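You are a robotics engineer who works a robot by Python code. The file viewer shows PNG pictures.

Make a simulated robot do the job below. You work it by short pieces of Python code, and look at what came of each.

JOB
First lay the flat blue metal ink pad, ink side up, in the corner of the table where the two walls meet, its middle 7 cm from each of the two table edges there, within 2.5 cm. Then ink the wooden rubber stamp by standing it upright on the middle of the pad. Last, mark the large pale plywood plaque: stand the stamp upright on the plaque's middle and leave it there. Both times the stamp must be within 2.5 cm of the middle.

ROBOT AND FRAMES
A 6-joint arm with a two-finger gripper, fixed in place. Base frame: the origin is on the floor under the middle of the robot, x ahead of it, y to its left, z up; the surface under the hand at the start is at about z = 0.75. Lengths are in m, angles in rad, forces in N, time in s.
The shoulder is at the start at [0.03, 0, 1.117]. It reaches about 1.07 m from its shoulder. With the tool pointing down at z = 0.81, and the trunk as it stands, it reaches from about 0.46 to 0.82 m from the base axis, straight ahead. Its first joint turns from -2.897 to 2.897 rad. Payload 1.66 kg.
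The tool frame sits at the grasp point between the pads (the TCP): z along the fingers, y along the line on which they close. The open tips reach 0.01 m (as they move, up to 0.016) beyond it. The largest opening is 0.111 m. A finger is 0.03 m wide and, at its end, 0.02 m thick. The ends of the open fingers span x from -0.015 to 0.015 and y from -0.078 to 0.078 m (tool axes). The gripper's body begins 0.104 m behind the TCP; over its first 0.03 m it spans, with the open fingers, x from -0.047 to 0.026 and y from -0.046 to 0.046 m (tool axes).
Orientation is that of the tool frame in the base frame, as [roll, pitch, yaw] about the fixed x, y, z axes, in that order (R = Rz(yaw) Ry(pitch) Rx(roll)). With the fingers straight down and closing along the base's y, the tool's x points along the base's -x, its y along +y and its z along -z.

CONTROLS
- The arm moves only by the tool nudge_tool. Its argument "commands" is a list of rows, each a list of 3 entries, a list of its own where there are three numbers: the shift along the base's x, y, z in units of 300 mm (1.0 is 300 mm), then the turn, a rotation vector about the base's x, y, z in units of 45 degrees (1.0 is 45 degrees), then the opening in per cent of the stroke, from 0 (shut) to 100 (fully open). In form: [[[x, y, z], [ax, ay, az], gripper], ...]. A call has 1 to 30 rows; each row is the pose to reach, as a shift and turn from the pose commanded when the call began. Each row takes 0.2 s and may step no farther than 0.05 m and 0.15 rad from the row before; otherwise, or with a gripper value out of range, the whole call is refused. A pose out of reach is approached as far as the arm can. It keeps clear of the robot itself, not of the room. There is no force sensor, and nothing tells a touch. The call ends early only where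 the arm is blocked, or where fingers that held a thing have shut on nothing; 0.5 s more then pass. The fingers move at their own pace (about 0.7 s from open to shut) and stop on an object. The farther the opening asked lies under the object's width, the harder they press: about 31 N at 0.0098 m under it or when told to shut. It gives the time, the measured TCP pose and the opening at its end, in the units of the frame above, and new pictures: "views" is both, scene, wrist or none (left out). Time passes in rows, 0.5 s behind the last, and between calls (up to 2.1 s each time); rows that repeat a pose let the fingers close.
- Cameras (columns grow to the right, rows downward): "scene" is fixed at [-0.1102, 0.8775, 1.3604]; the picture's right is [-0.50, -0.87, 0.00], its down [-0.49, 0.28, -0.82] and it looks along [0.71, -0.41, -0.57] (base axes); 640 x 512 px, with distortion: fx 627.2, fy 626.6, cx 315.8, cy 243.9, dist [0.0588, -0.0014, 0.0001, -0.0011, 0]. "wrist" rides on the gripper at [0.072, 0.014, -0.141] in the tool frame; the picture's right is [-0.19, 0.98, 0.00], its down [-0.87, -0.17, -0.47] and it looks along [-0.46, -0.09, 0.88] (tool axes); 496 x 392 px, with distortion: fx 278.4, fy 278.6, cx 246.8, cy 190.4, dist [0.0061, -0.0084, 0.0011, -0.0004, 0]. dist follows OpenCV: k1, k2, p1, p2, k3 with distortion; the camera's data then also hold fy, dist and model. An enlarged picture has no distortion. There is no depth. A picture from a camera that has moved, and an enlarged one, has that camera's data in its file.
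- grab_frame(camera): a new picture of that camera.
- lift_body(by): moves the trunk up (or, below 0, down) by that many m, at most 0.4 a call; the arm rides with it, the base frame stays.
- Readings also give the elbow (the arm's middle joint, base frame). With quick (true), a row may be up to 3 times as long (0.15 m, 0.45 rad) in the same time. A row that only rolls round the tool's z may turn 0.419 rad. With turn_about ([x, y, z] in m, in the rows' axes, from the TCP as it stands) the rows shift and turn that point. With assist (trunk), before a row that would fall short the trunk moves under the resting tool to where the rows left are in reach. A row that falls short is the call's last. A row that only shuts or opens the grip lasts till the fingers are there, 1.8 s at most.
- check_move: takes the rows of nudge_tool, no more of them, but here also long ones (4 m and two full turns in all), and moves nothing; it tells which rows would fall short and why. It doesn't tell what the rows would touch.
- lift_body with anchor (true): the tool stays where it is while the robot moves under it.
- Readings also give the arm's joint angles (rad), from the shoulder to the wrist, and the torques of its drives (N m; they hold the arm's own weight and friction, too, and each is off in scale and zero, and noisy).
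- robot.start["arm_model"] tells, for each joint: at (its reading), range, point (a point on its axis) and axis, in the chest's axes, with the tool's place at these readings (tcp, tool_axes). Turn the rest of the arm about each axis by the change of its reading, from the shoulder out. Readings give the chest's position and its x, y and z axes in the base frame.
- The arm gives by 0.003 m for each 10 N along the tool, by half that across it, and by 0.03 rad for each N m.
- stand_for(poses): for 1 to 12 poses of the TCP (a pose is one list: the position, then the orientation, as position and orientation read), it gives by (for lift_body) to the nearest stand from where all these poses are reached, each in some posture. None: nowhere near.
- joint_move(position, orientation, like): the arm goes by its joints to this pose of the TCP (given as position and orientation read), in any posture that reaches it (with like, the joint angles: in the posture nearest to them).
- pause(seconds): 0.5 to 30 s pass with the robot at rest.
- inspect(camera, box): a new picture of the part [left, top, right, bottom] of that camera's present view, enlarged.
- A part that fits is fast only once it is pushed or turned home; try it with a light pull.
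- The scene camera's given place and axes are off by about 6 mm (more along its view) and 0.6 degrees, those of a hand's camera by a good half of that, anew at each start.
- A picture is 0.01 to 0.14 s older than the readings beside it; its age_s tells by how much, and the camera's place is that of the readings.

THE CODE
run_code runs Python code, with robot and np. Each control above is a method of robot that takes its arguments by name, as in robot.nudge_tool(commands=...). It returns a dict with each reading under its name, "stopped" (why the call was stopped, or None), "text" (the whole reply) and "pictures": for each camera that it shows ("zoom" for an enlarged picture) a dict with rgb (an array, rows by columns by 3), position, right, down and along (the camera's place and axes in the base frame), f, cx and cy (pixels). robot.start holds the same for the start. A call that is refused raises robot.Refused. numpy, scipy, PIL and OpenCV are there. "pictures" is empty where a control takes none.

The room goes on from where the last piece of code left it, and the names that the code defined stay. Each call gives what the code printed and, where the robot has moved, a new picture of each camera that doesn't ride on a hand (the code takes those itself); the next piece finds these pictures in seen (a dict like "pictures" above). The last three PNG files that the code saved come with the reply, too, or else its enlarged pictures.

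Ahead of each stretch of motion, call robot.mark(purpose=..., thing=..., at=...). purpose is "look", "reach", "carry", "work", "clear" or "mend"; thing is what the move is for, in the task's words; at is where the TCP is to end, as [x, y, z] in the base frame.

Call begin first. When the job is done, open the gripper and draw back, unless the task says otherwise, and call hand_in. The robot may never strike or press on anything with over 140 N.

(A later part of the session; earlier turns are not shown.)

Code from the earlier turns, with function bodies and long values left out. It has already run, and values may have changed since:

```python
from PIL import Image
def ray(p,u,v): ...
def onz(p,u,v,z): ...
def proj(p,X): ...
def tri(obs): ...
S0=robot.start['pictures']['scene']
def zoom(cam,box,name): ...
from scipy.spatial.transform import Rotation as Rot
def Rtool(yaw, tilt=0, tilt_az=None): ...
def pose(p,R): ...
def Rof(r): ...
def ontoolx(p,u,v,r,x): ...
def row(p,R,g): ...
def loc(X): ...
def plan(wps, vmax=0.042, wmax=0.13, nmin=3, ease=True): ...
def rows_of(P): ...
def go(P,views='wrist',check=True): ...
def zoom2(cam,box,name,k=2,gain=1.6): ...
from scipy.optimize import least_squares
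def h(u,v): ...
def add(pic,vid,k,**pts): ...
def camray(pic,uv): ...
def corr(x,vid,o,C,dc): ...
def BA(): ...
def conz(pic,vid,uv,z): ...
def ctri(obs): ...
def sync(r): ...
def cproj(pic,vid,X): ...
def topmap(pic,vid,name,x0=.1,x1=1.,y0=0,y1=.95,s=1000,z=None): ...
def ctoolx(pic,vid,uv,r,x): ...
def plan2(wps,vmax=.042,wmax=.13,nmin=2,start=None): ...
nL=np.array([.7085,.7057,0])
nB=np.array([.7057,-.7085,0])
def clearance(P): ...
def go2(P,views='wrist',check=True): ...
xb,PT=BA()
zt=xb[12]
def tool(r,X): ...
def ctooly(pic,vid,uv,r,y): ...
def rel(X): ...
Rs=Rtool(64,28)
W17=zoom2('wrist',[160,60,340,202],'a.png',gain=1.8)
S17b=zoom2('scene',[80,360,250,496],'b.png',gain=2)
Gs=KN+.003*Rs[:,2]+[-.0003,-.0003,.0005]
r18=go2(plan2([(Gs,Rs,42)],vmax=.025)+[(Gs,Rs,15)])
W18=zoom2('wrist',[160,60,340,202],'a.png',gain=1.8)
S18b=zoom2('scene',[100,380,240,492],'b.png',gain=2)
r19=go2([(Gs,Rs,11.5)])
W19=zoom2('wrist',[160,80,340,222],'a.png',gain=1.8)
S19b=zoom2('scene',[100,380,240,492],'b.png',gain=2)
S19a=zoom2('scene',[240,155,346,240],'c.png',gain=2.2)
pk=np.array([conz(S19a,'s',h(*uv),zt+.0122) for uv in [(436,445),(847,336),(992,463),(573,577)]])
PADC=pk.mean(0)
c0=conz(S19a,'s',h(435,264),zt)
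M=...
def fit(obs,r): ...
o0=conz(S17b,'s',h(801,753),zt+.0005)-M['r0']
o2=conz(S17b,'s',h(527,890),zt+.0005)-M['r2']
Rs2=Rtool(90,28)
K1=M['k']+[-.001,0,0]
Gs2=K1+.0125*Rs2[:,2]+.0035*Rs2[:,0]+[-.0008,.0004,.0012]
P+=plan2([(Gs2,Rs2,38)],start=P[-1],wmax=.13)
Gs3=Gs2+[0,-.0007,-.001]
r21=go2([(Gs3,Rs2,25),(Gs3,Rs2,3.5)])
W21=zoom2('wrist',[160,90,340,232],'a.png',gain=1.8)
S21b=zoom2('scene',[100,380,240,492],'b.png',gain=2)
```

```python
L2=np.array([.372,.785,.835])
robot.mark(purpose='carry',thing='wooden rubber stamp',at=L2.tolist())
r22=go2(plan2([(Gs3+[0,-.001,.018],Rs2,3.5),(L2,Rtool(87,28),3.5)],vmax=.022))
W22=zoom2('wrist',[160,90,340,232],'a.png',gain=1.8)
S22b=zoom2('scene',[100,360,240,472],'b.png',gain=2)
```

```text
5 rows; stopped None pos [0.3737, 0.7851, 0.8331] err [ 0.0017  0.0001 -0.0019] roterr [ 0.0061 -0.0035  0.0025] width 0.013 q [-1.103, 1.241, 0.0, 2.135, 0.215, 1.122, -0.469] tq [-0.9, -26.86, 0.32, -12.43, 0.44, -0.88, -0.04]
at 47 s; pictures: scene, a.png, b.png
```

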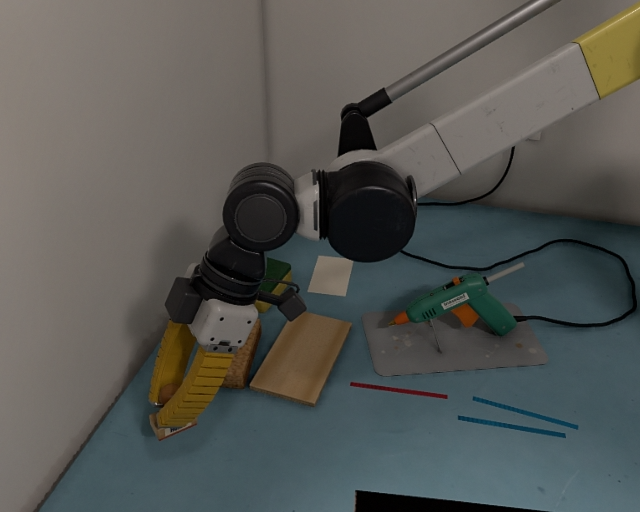

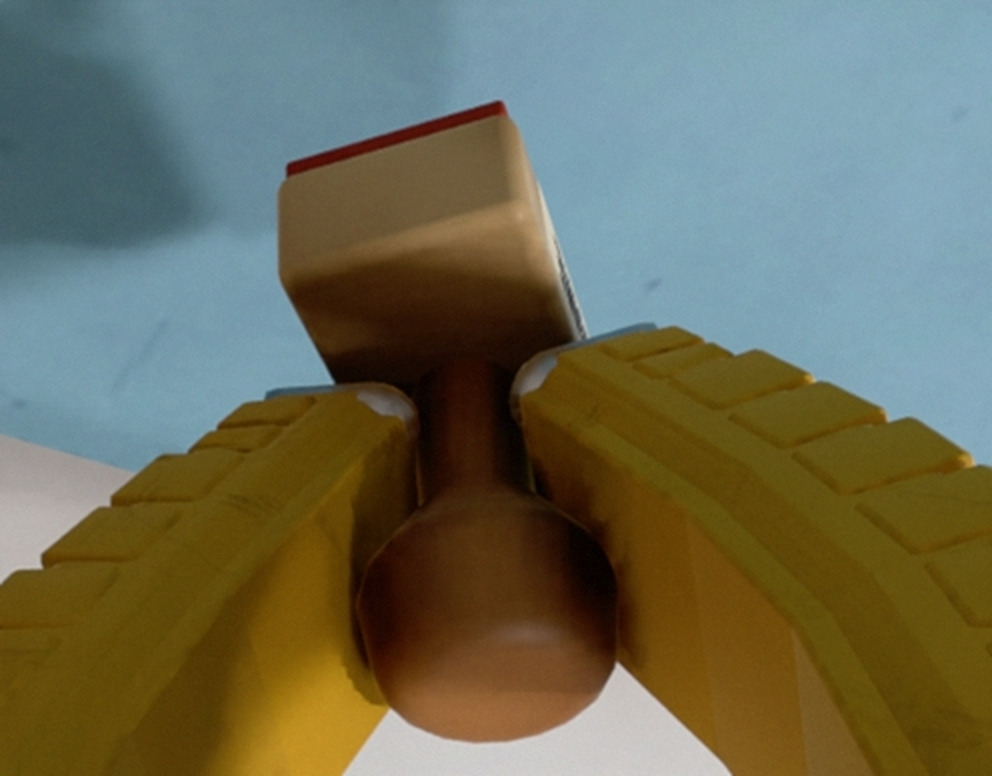

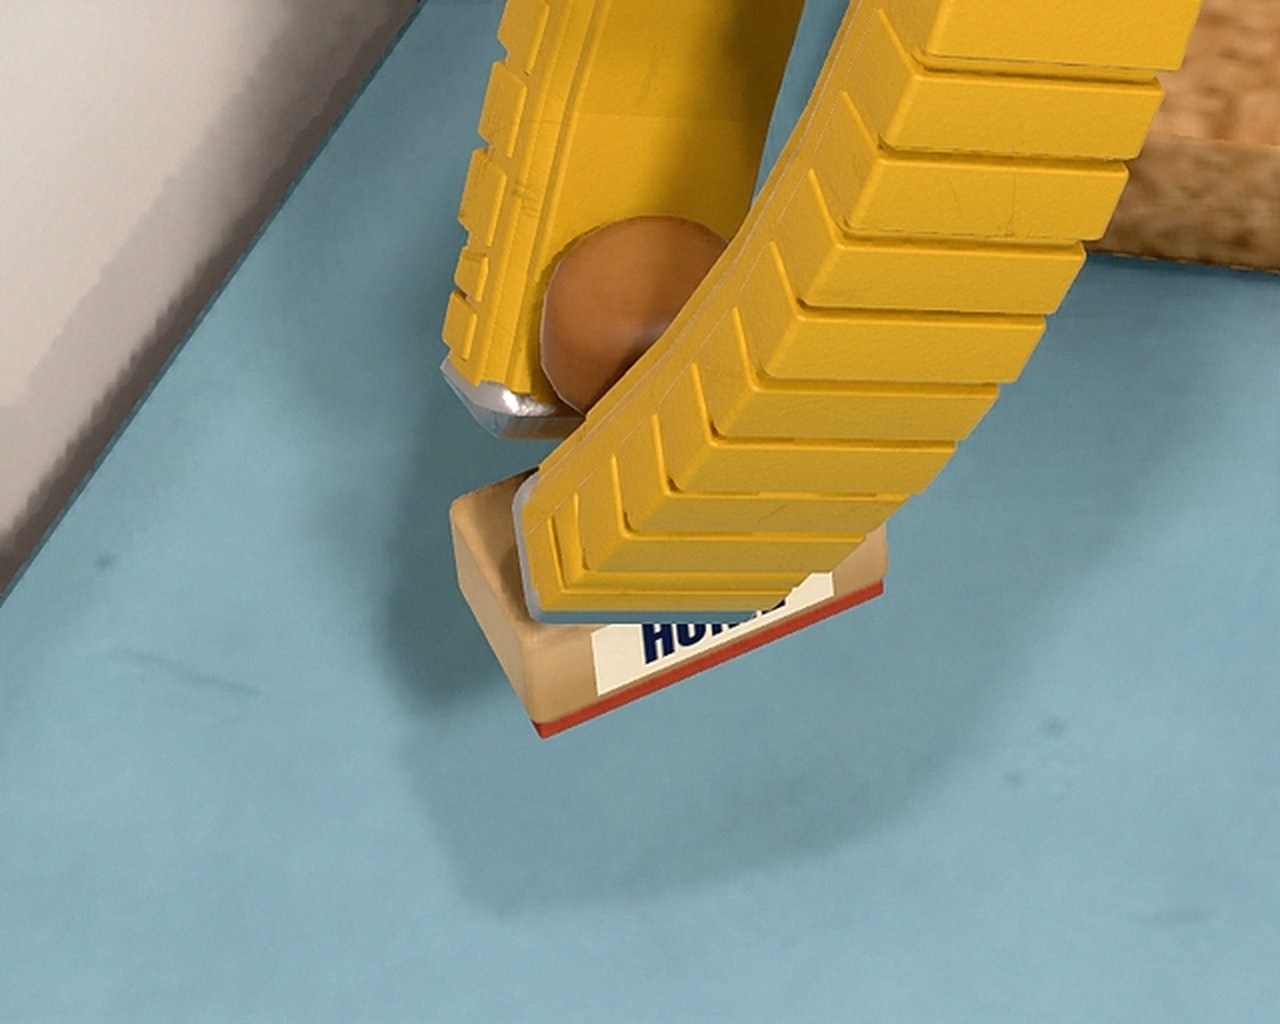

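```python
x21=fit([('r0',W21,'x',h(503,99),0),('r1',W21,'x',h(286,164),0),('k',W21,'x',h(487,617),0),('r0',S21b,'s',h(797,737),o0),('r2',S21b,'s',h(469,902),o2)],r21)
base0=np.array([*((M['r1']+M['r2'])/2)[:2],zt]);print(base0)
b21=Rot.from_rotvec(x21[3:]).apply(base0-M['k'])+M['k']+x21[:3];print('base now',b21)
bT=tool(r21,np.array([b21[0],b21[1],zt]));upT=Rof(r21).T@Rot.from_rotvec(x21[3:]).apply([0,0,1]);print(bT,upT,np.degrees(np.arctan2(-upT[0],-upT[2])))
Rp=Rtool(28,28);Gp=PADC-Rp@bT;print(Gp)
P=plan2([([.47,.62,.86],Rtool(65,28),3.5),([.66,.46,.855],Rtool(42,28),3.5),(Gp+[-.02,.005,.03],Rtool(30,28),3.5),(Gp+[0,0,.012],Rp,3.5)],vmax=.032);clearance(P)
print(robot.check_move(commands=[row(*q) for q in P]+[row(Gp-[0,0,.002],Rp,3.5)])['text'])
robot.mark(purpose='carry',thing='wooden rubber stamp',at=(Gp+[0,0,.012]).tolist())
r23=go2(P)
W23=zoom2('wrist',[130,60,370,250],'a.png',gain=2.2)
S23b=zoom2('scene',[240,135,346,220],'b.png',gain=2.2)
```

```text
shift [-0.001  -0.0022 -0.0008] rot deg [ 1.937  -0.5318  1.4839] rms 0.27221827706454294
[0.3693 0.8014 0.7497]
base now [0.3687 0.8008 0.7489]
[0.0192 0.0001 0.0309] [-0.4395  0.0093 -0.8982] 26.07298210539747
[0.829  0.3859 0.7982]
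min clearance: left wall, back wall, tips/table, body/table, wrist/table, -r [ 0.0559  0.029   0.0411  0.1328  0.2213 -0.77  ]
every row is in reach
23 rows; stopped None pos [0.8311, 0.3854, 0.8085] err [ 0.0021 -0.0005 -0.0017] roterr [-0.0045 -0.0039  0.0028] width 0.013 q [-0.443, 1.365, 0.0, 2.068, 0.023, 1.082, -0.058] tq [-0.96, -28.22, 0.29, -12.7, 0.02, -1.03, 0.04]
at 52 s; pictures: scene, a.png, b.png
```

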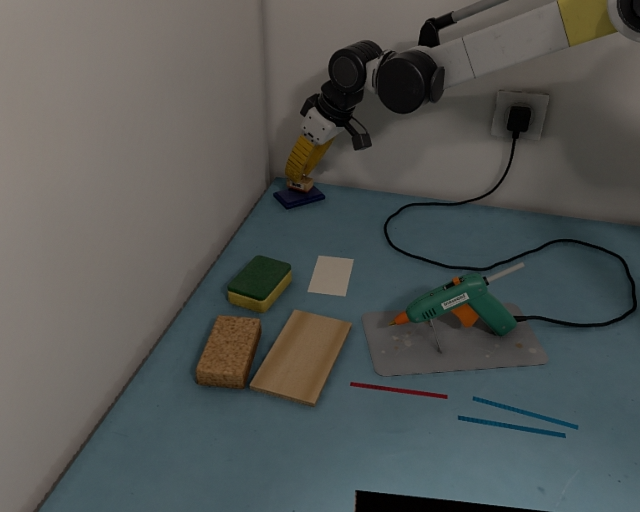

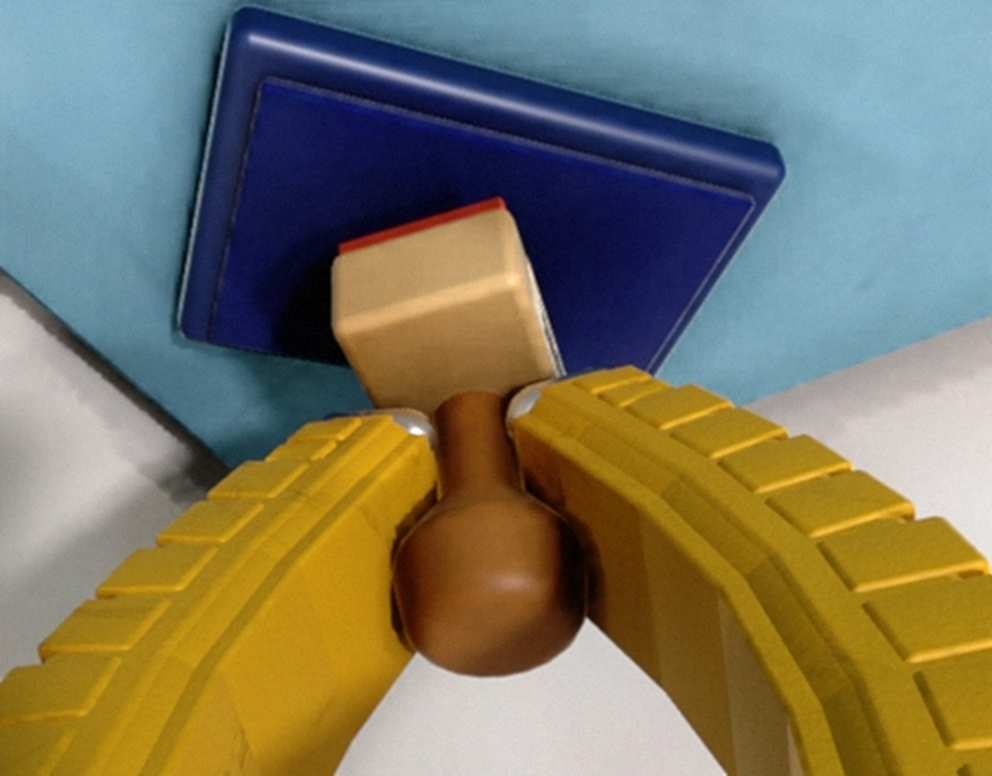

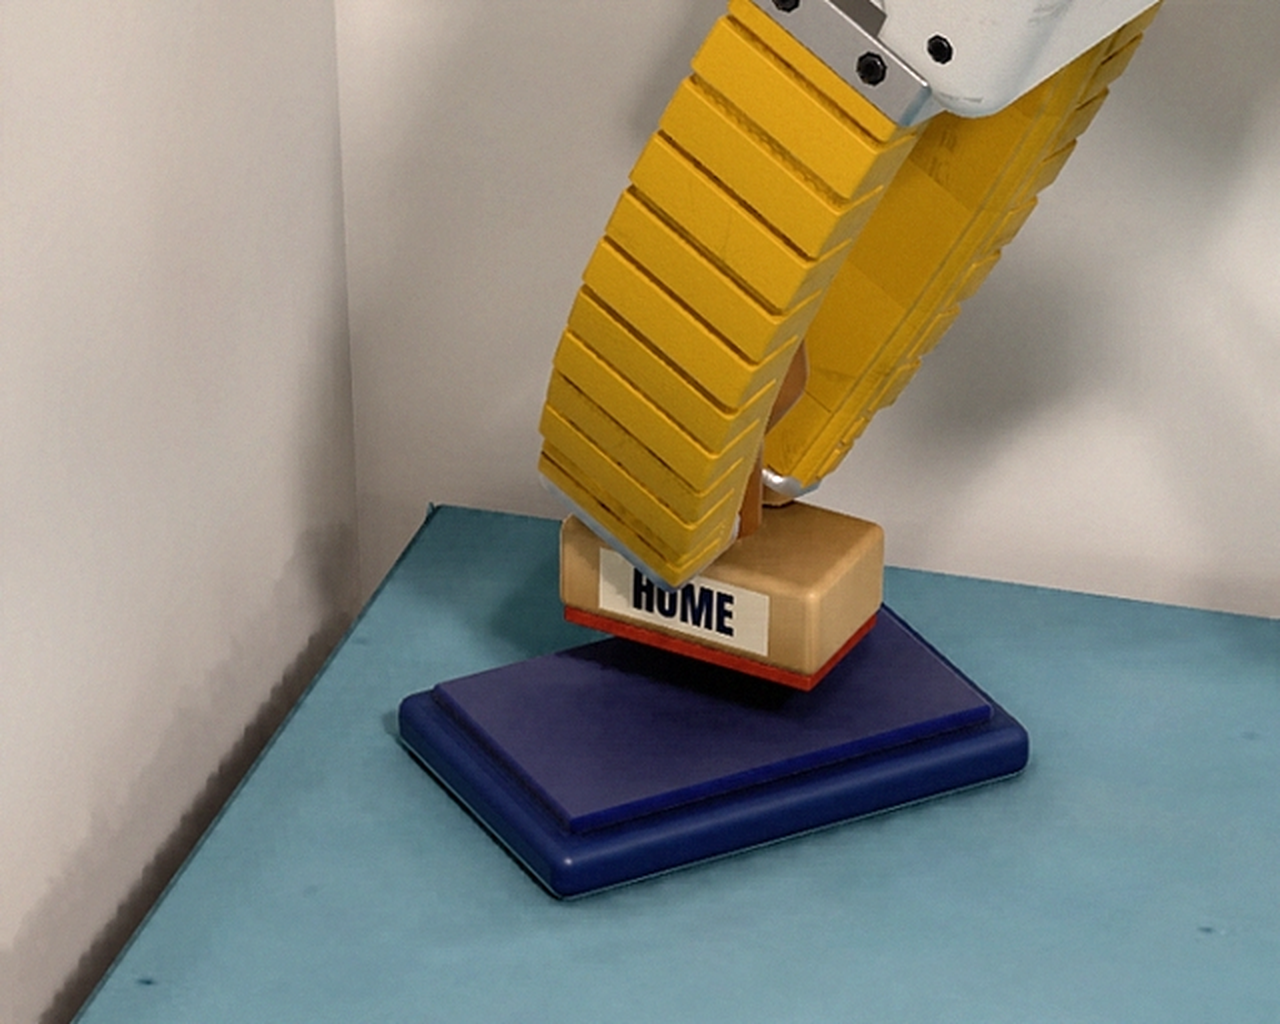

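```python
pw=np.array([conz(W23,'x',h(*uv),zt+.0122) for uv in [(263,88),(755,205),(213,344)]]);cw=(pw[1]+pw[2])/2;print('pad centre by wrist',cw,PADC)
print(ctri([(W23,'x',h(502,196)),(S23b,'s',h(810,690))]),ctri([(W23,'x',h(338,245)),(S23b,'s',h(877,623))]))
Rp=Rtool(28,27);Gp=(cw+PADC)/2-Rp@bT+[-.0015,.0004,.0003];print(Gp)
robot.mark(purpose='carry',thing='wooden rubber stamp',at=Gp.tolist())
r24=go2(plan2([(Gp,Rp,3.5)],vmax=.007))
W24=zoom2('wrist',[130,60,370,250],'a.png',gain=2.2)
S24b=zoom2('scene',[240,135,346,220],'b.png',gain=2.2)
```

```text
pad centre by wrist [0.8271 0.3857 0.7619] [0.8268 0.3848 0.7619]
(array([0.8021, 0.3806, 0.7737]), [0.0001, 0.0001]) (array([0.8156, 0.361 , 0.774 ]), [0.0001, 0.0001])
[0.8282 0.387  0.7985]
2 rows; stopped None pos [0.8296, 0.3866, 0.7982] err [ 0.0014 -0.0004 -0.0003] roterr [-0.0009 -0.0013  0.0002] width 0.013 q [-0.445, 1.396, 0.0, 2.058, 0.023, 1.1, -0.051] tq [-0.69, -27.0, 0.52, -11.98, 0.07, -0.43, -0.01]
at 53 s; pictures: scene, a.png, b.png
```

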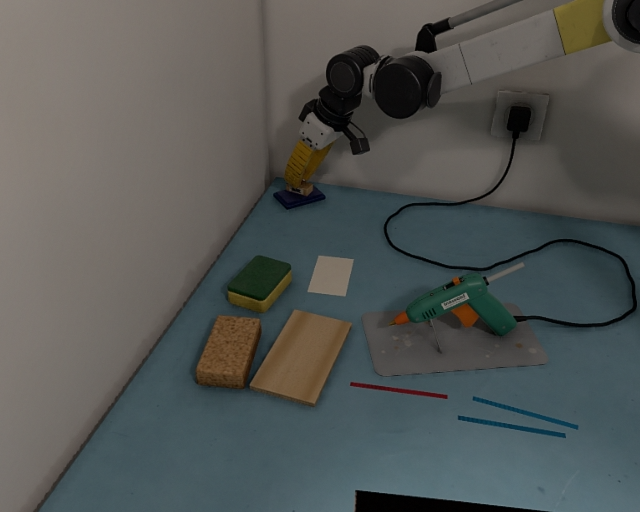

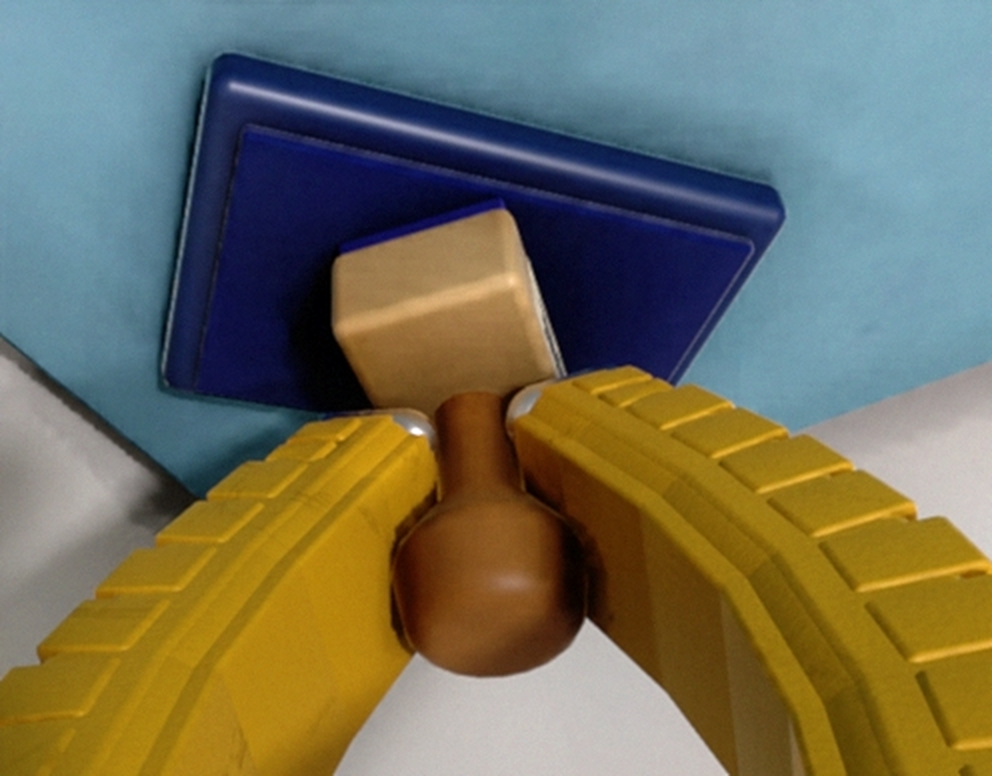

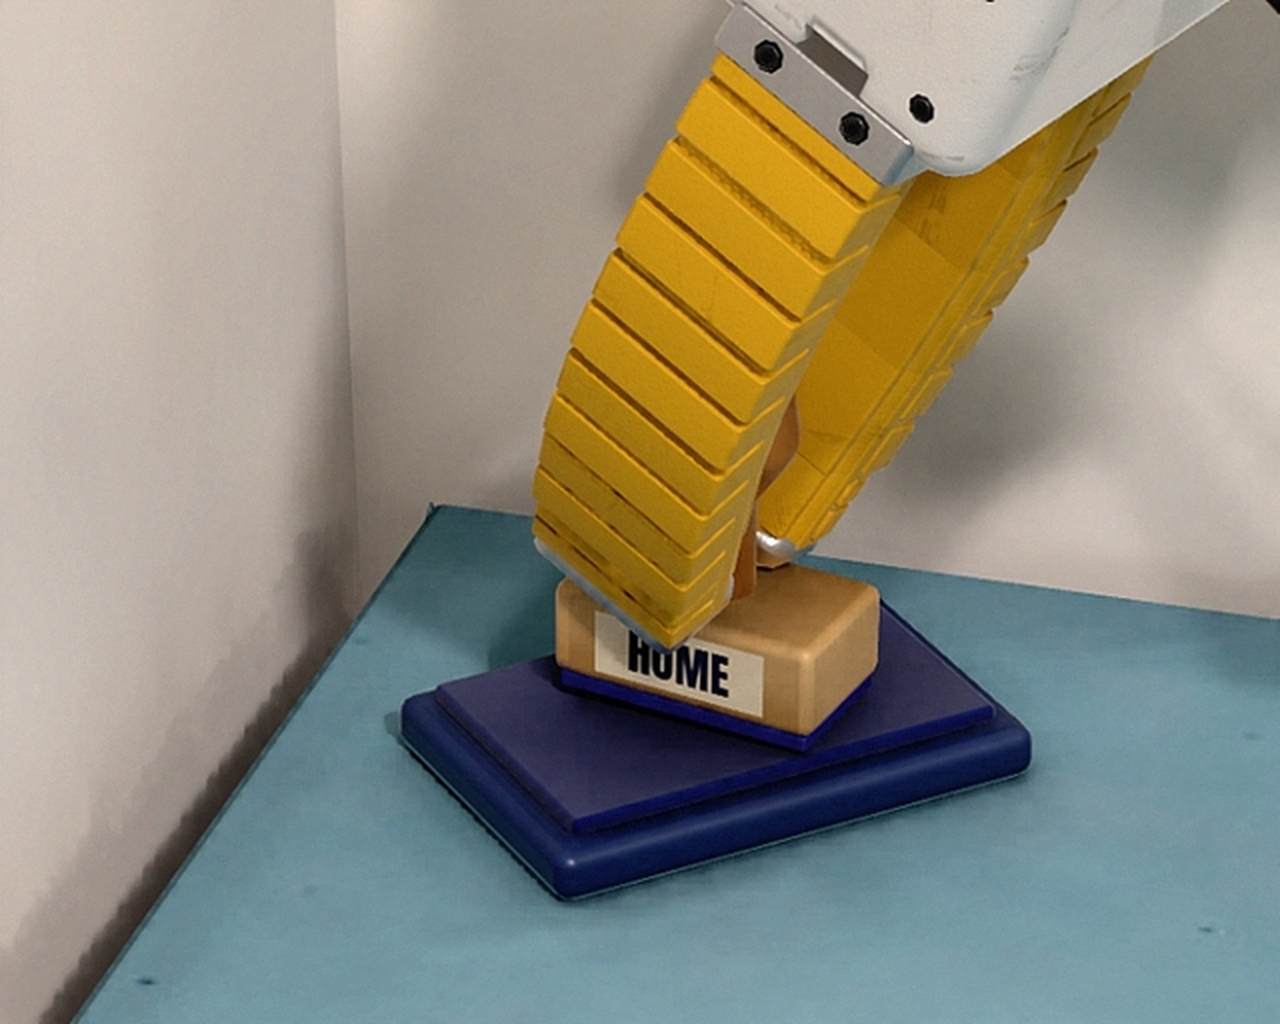

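```python
robot.mark(purpose='work',thing='wooden rubber stamp',at=Gp.tolist())
r25=go2([(Gp,Rp,38)])
robot.pause(seconds=1.0)
W25=zoom2('wrist',[130,60,370,250],'a.png',gain=2.2)
S25b=zoom2('scene',[240,135,346,220],'b.png',gain=2.2)
```

```text
1 rows; stopped None pos [0.8298, 0.3856, 0.7971] err [ 0.0016 -0.0014 -0.0014] roterr [-0.0009 -0.0013  0.0002] width 0.0428 q [-0.445, 1.398, 0.0, 2.058, 0.023, 1.101, -0.051] tq [-0.88, -27.43, 0.53, -12.44, 0.1, -0.89, 0.03]
at 55 s; pictures: scene, a.png, b.png
```

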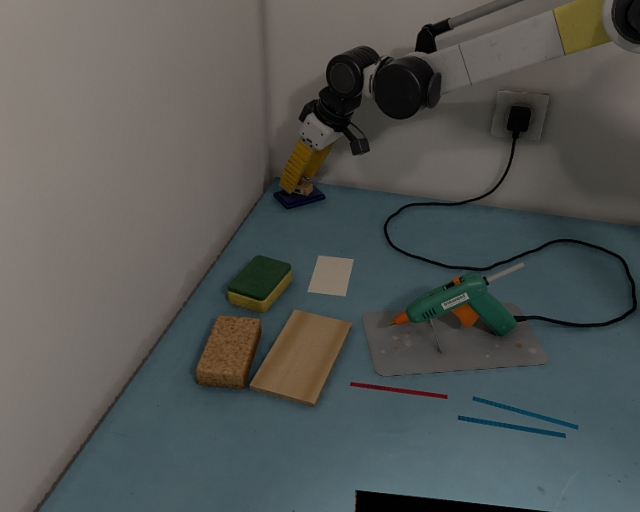

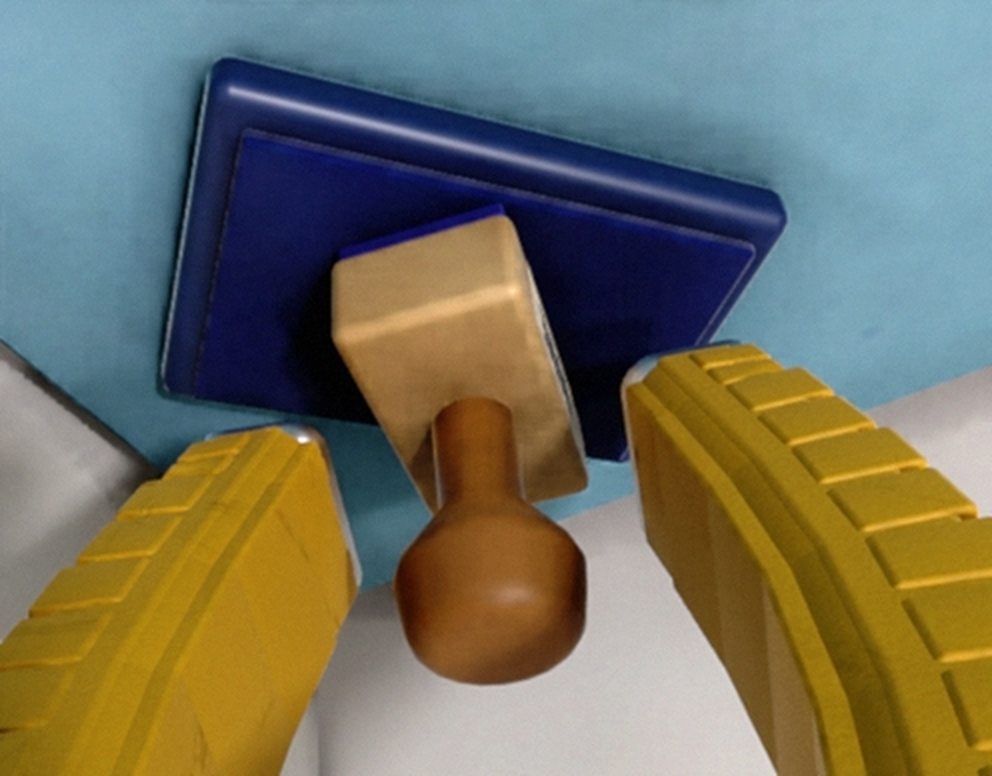

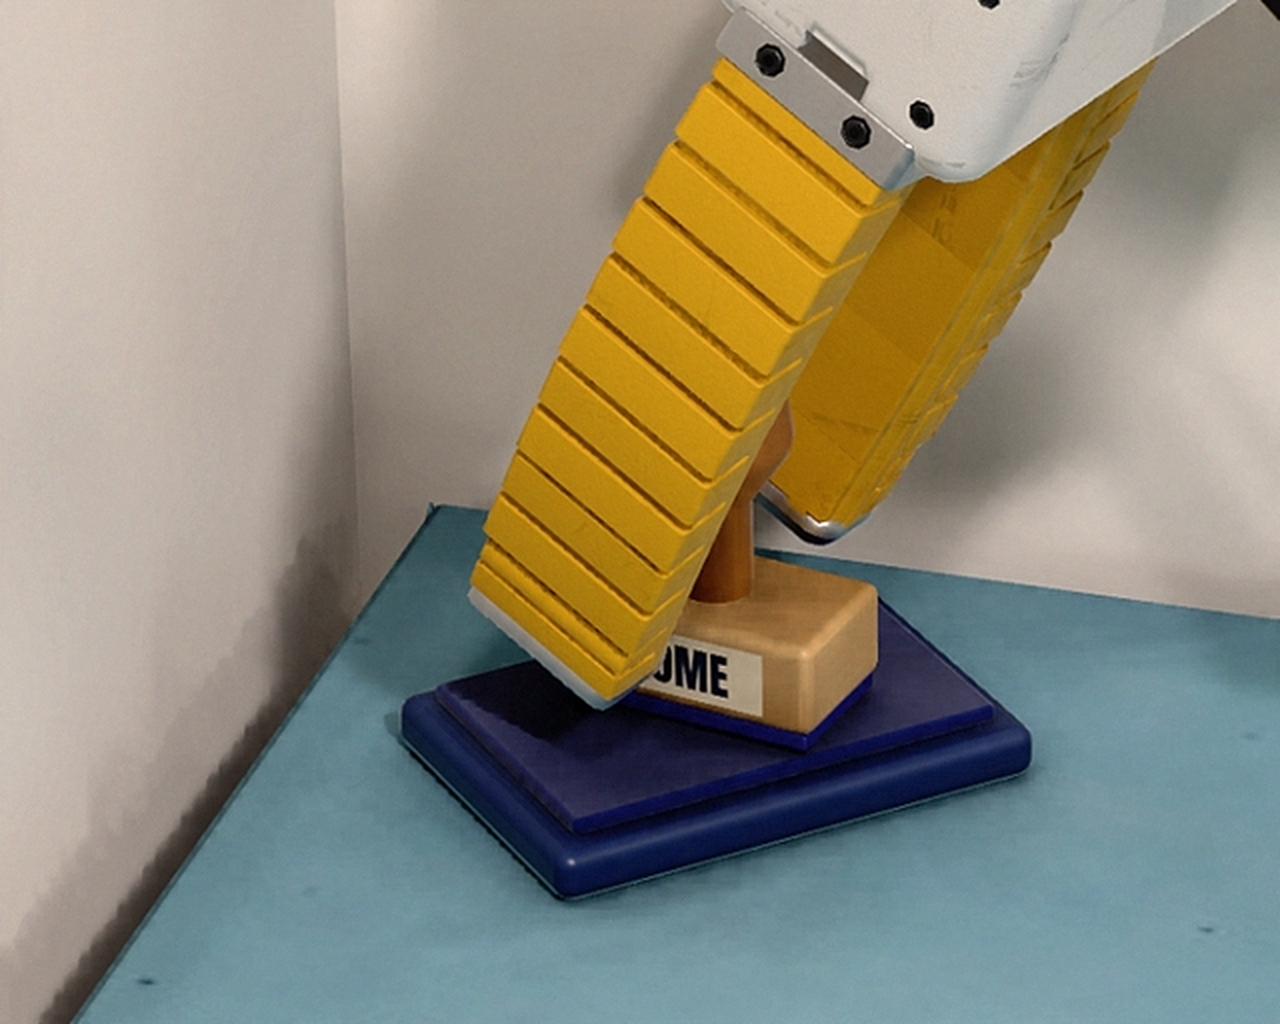

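```python
Gp2=Gp+[0,0,.001]
robot.mark(purpose='reach',thing='wooden rubber stamp',at=Gp2.tolist())
r26=go2([(Gp2,Rp,25),(Gp2,Rp,3.5)])
W26=zoom2('wrist',[130,60,370,250],'a.png',gain=2.2)
S26b=zoom2('scene',[240,135,346,220],'b.png',gain=2.2)
S26c=zoom2('scene',[230,295,380,415],'c.png',gain=1.8)
```

```text
2 rows; stopped None pos [0.8294, 0.3859, 0.798] err [ 0.0012 -0.0011 -0.0015] roterr [-0.0009 -0.0013  0.0002] width 0.0128 q [-0.445, 1.395, 0.0, 2.058, 0.023, 1.1, -0.051] tq [-0.67, -27.58, 0.41, -12.94, 0.14, -0.75, 0.0]
at 56 s; pictures: scene, a.png, b.png, c.png
```

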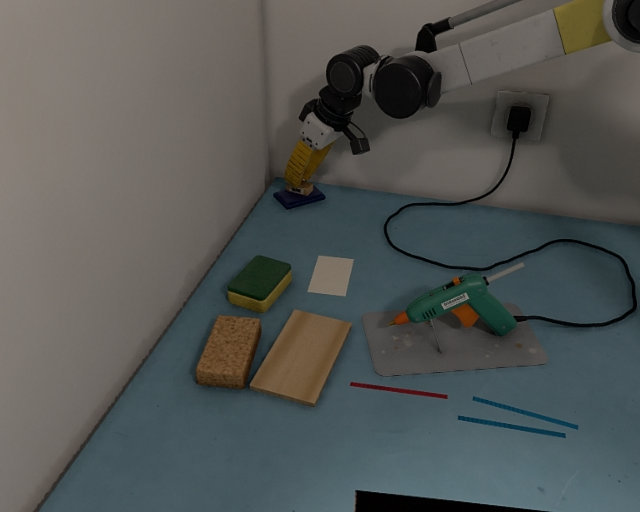

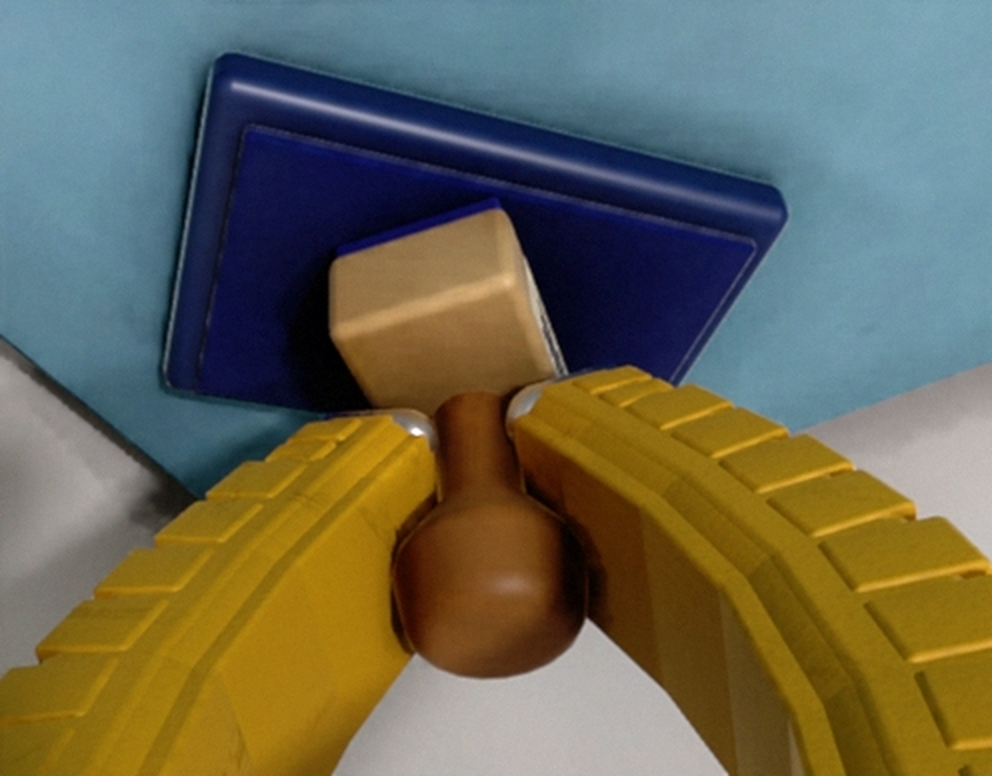

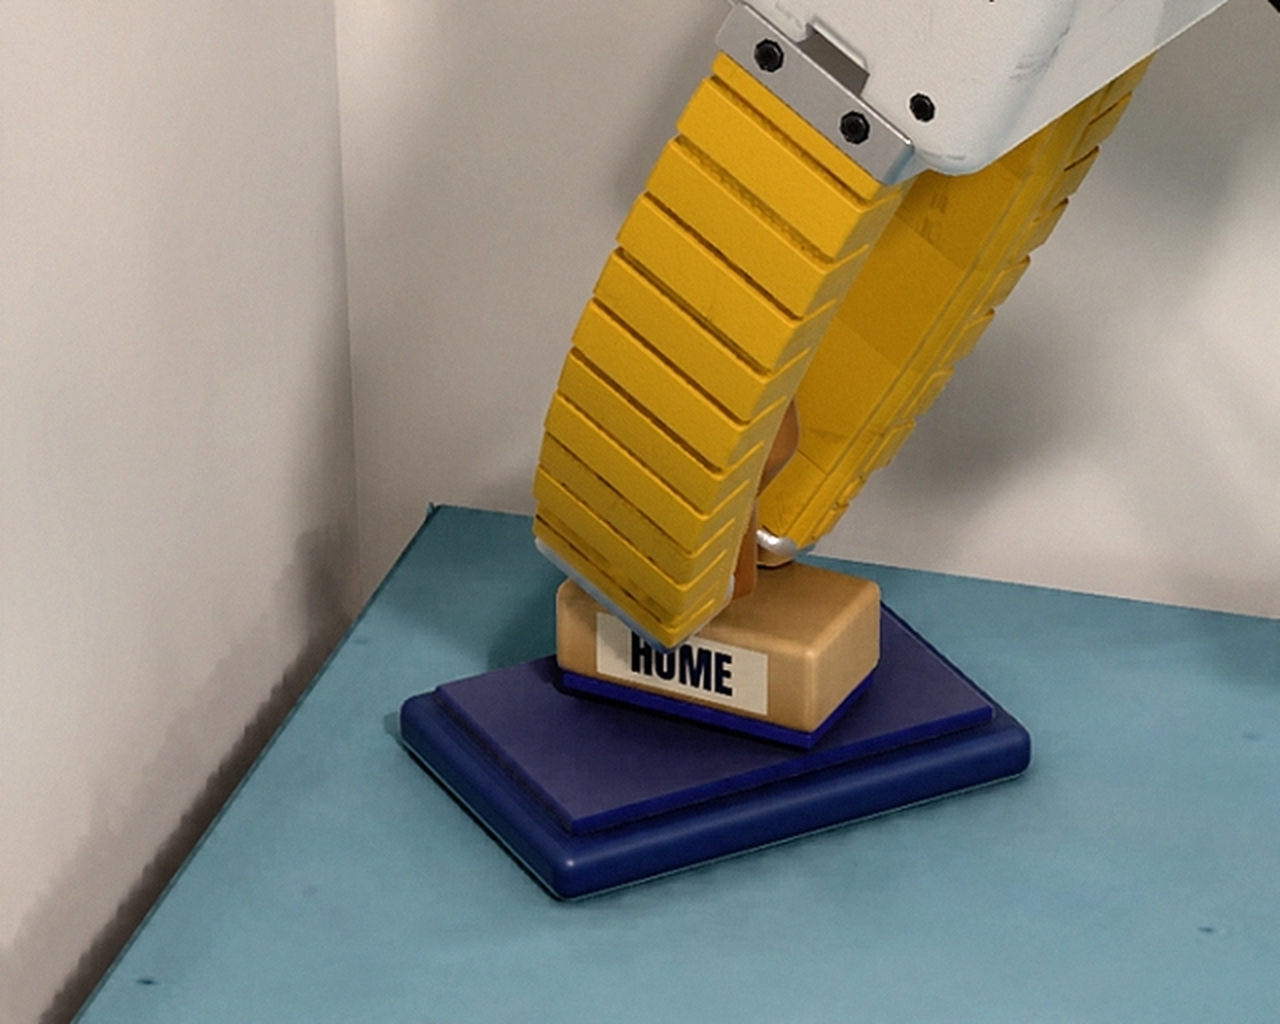

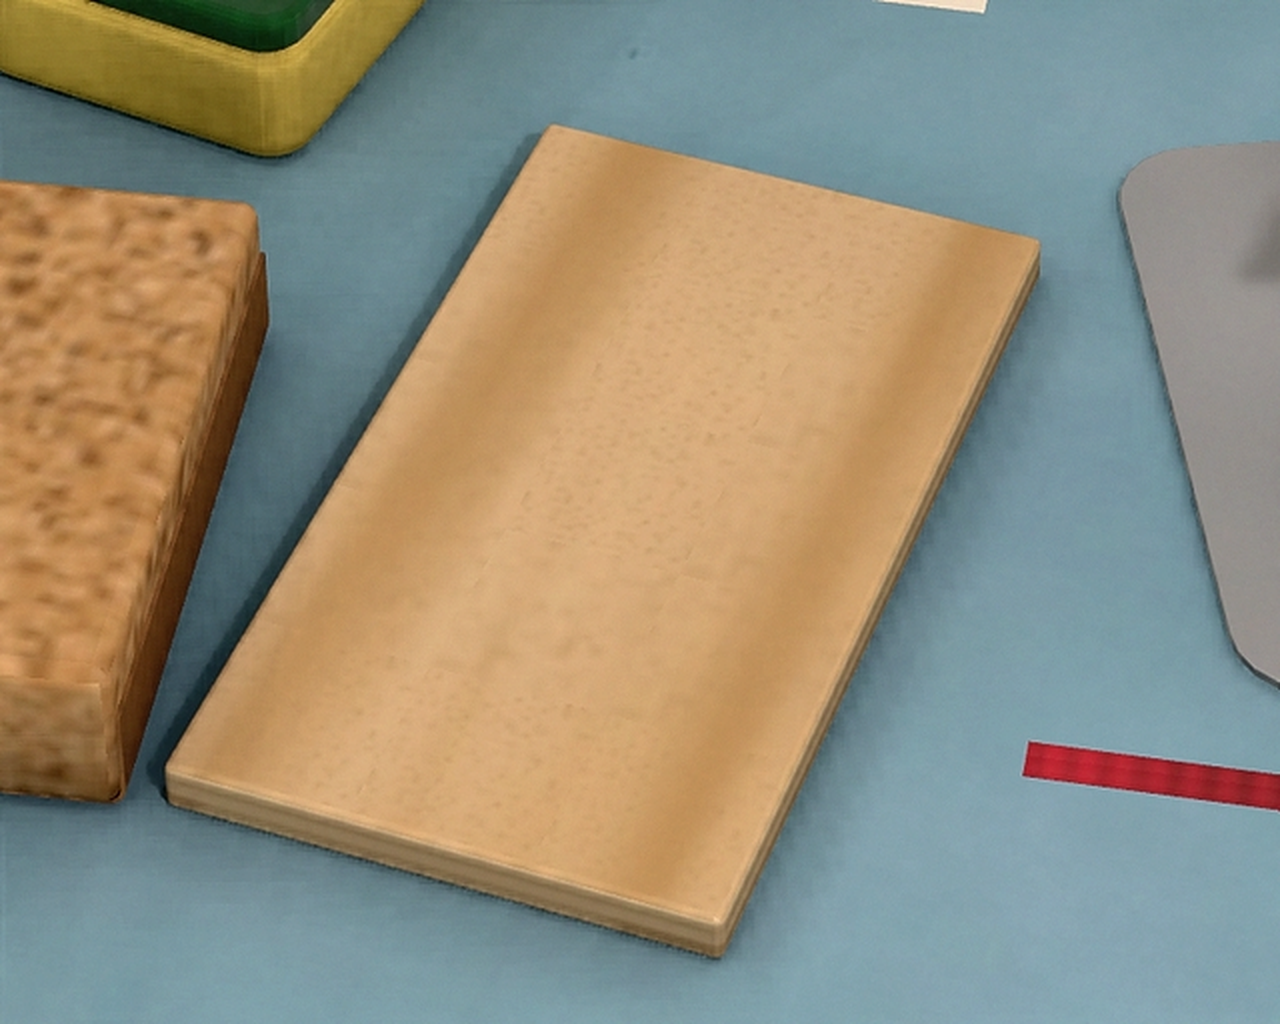

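```python
q=np.array([conz(S26c,'s',h(*uv),.757) for uv in [(551,123),(1041,240),(722,922),(165,770)]]);QC=q.mean(0);print(QC,np.mean([PT[n] for n in PT if n[0]=='q'],0))
Rq=Rtool(34,27);Gq=QC-Rq@bT+[-.001,.0005,.0005];print(Gq)
P=plan2([(Gp2+[-.004,.001,.022],Rp,3.5),([.74,.41,.848],Rtool(29,27),3.5),([.55,.495,.848],Rtool(33,27),3.5),(Gq+[.008,-.007,.03],Rq,3.5),(Gq+[0,0,.008],Rq,3.5)],vmax=.032)
P+=[(Gq+[0,0,.0035],Rq,3.5),(Gq,Rq,3.5)];clearance(P);print(np.array([p for p,_,_ in P]))
robot.mark(purpose='carry',thing='wooden rubber stamp',at=Gq.tolist())
r27=go2(P)
W27=zoom2('wrist',[60,20,440,320],'a.png',gain=1.8)
S27c=zoom2('scene',[230,295,380,415],'c.png',gain=1.8)
```

```text
[0.4421 0.583  0.757 ] [0.4415 0.5828 0.7569]
[0.4437 0.5851 0.7938]
min clearance: left wall, back wall, tips/table, body/table, wrist/table, -r [ 0.056   0.0307  0.0248  0.119   0.2069 -0.7732]
[[0.8276 0.3872 0.807 ]
 [0.819  0.3893 0.8273]
 [0.7921 0.3958 0.8397]
 [0.7633 0.4032 0.8461]
 [0.7342 0.4119 0.848 ]
 [0.7054 0.4218 0.848 ]
 [0.6769 0.4326 0.848 ]
 [0.6487 0.4442 0.848 ]
 [0.6209 0.4568 0.848 ]
 [0.5936 0.4703 0.848 ]
 [0.5669 0.4849 0.848 ]
 [0.541  0.5009 0.8478]
 [0.5168 0.5194 0.8458]
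 [0.494  0.5392 0.8417]
 [0.4721 0.5593 0.8352]
 [0.4515 0.5783 0.8236]
 [0.4451 0.5838 0.8076]
 [0.4437 0.5851 0.8018]
 [0.4437 0.5851 0.7973]
 [0.4437 0.5851 0.7938]]
20 rows; stopped None pos [0.445, 0.5843, 0.7945] err [ 0.0013 -0.0008  0.0007] roterr [0.0066 0.0023 0.0046] width 0.0128 q [-1.018, 1.04, 0.0, 2.564, -0.202, 1.141, 0.468] tq [-0.79, -20.67, 0.14, -7.02, 0.31, 0.5, -0.02]
at 60 s; pictures: scene, a.png, c.png
```

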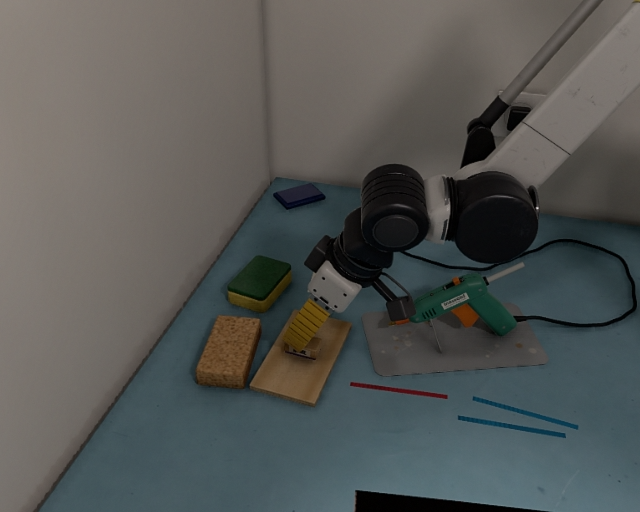

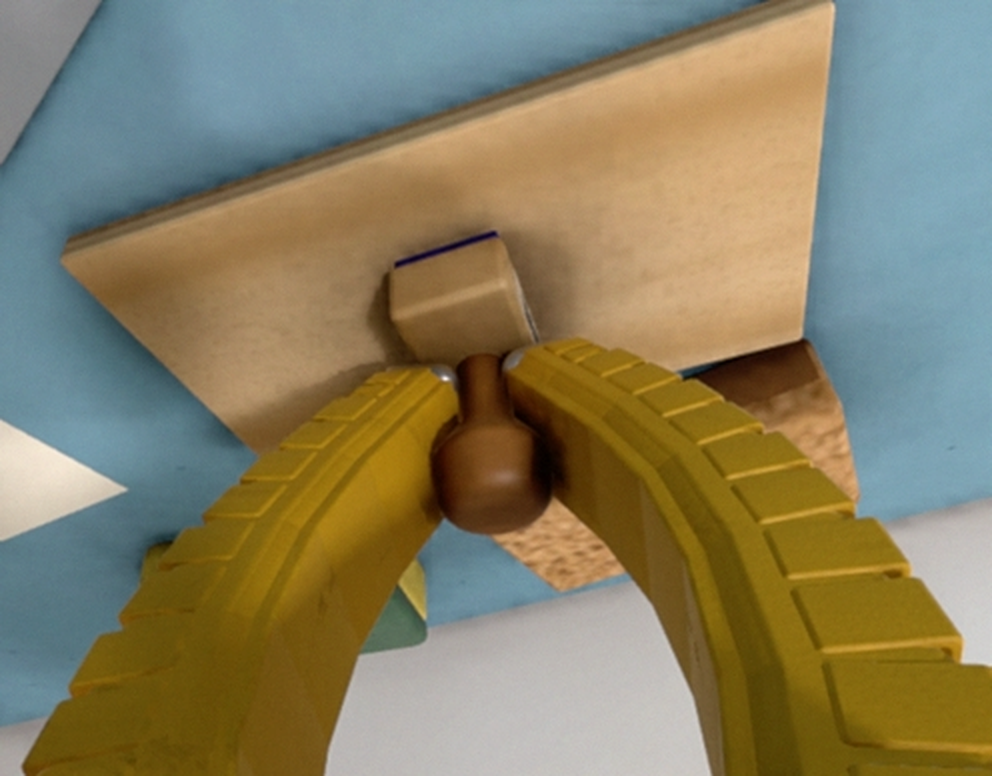

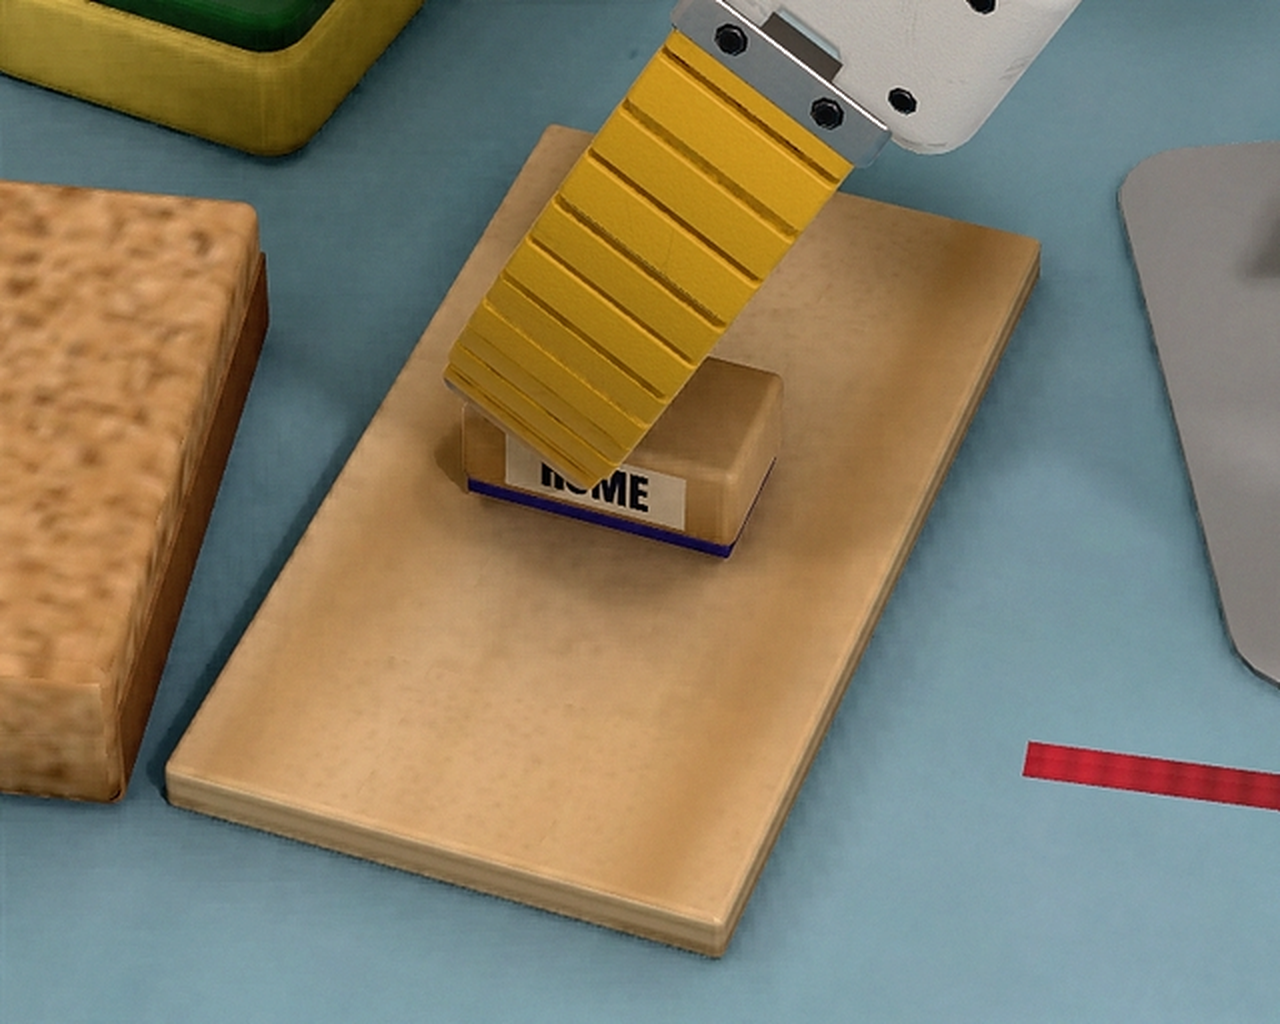

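```python
END=np.array([.425,.555,.96])
P=[(Gq,Rq,55)];P+=plan2([(Gq+[-.010,-.007,.05],Rq,70),(END,Rq,100)],start=P[-1],vmax=.04);clearance(P)
robot.mark(purpose='clear',thing='wooden rubber stamp',at=END.tolist())
r28=go2(P)
S28c=zoom2('scene',[230,295,380,415],'c.png',gain=1.8)
S28a=zoom2('scene',[240,155,346,240],'b.png',gain=2.2)
SE=robot.grab_frame(camera='scene')['pictures']['scene']
Image.fromarray(np.clip(np.abs(SE['rgb'].astype(int)-S0['rgb'].astype(int))*3,0,255).astype('uint8')).save('d.png')
```

```text
min clearance: left wall, back wall, tips/table, body/table, wrist/table, -r [ 0.1851  0.4055  0.0248  0.119   0.2069 -0.6118]
8 rows; stopped None pos [0.4244, 0.5545, 0.9588] err [-0.0006 -0.0005 -0.0012] roterr [0.0051 0.0013 0.0037] width 0.1085 q [-1.019, 0.641, 0.0, 2.323, -0.204, 1.141, 0.471] tq [-1.3, -19.01, 0.65, -10.49, -0.36, -0.8, 0.03]
at 63 s; pictures: scene, c.png, b.png, d.png
```

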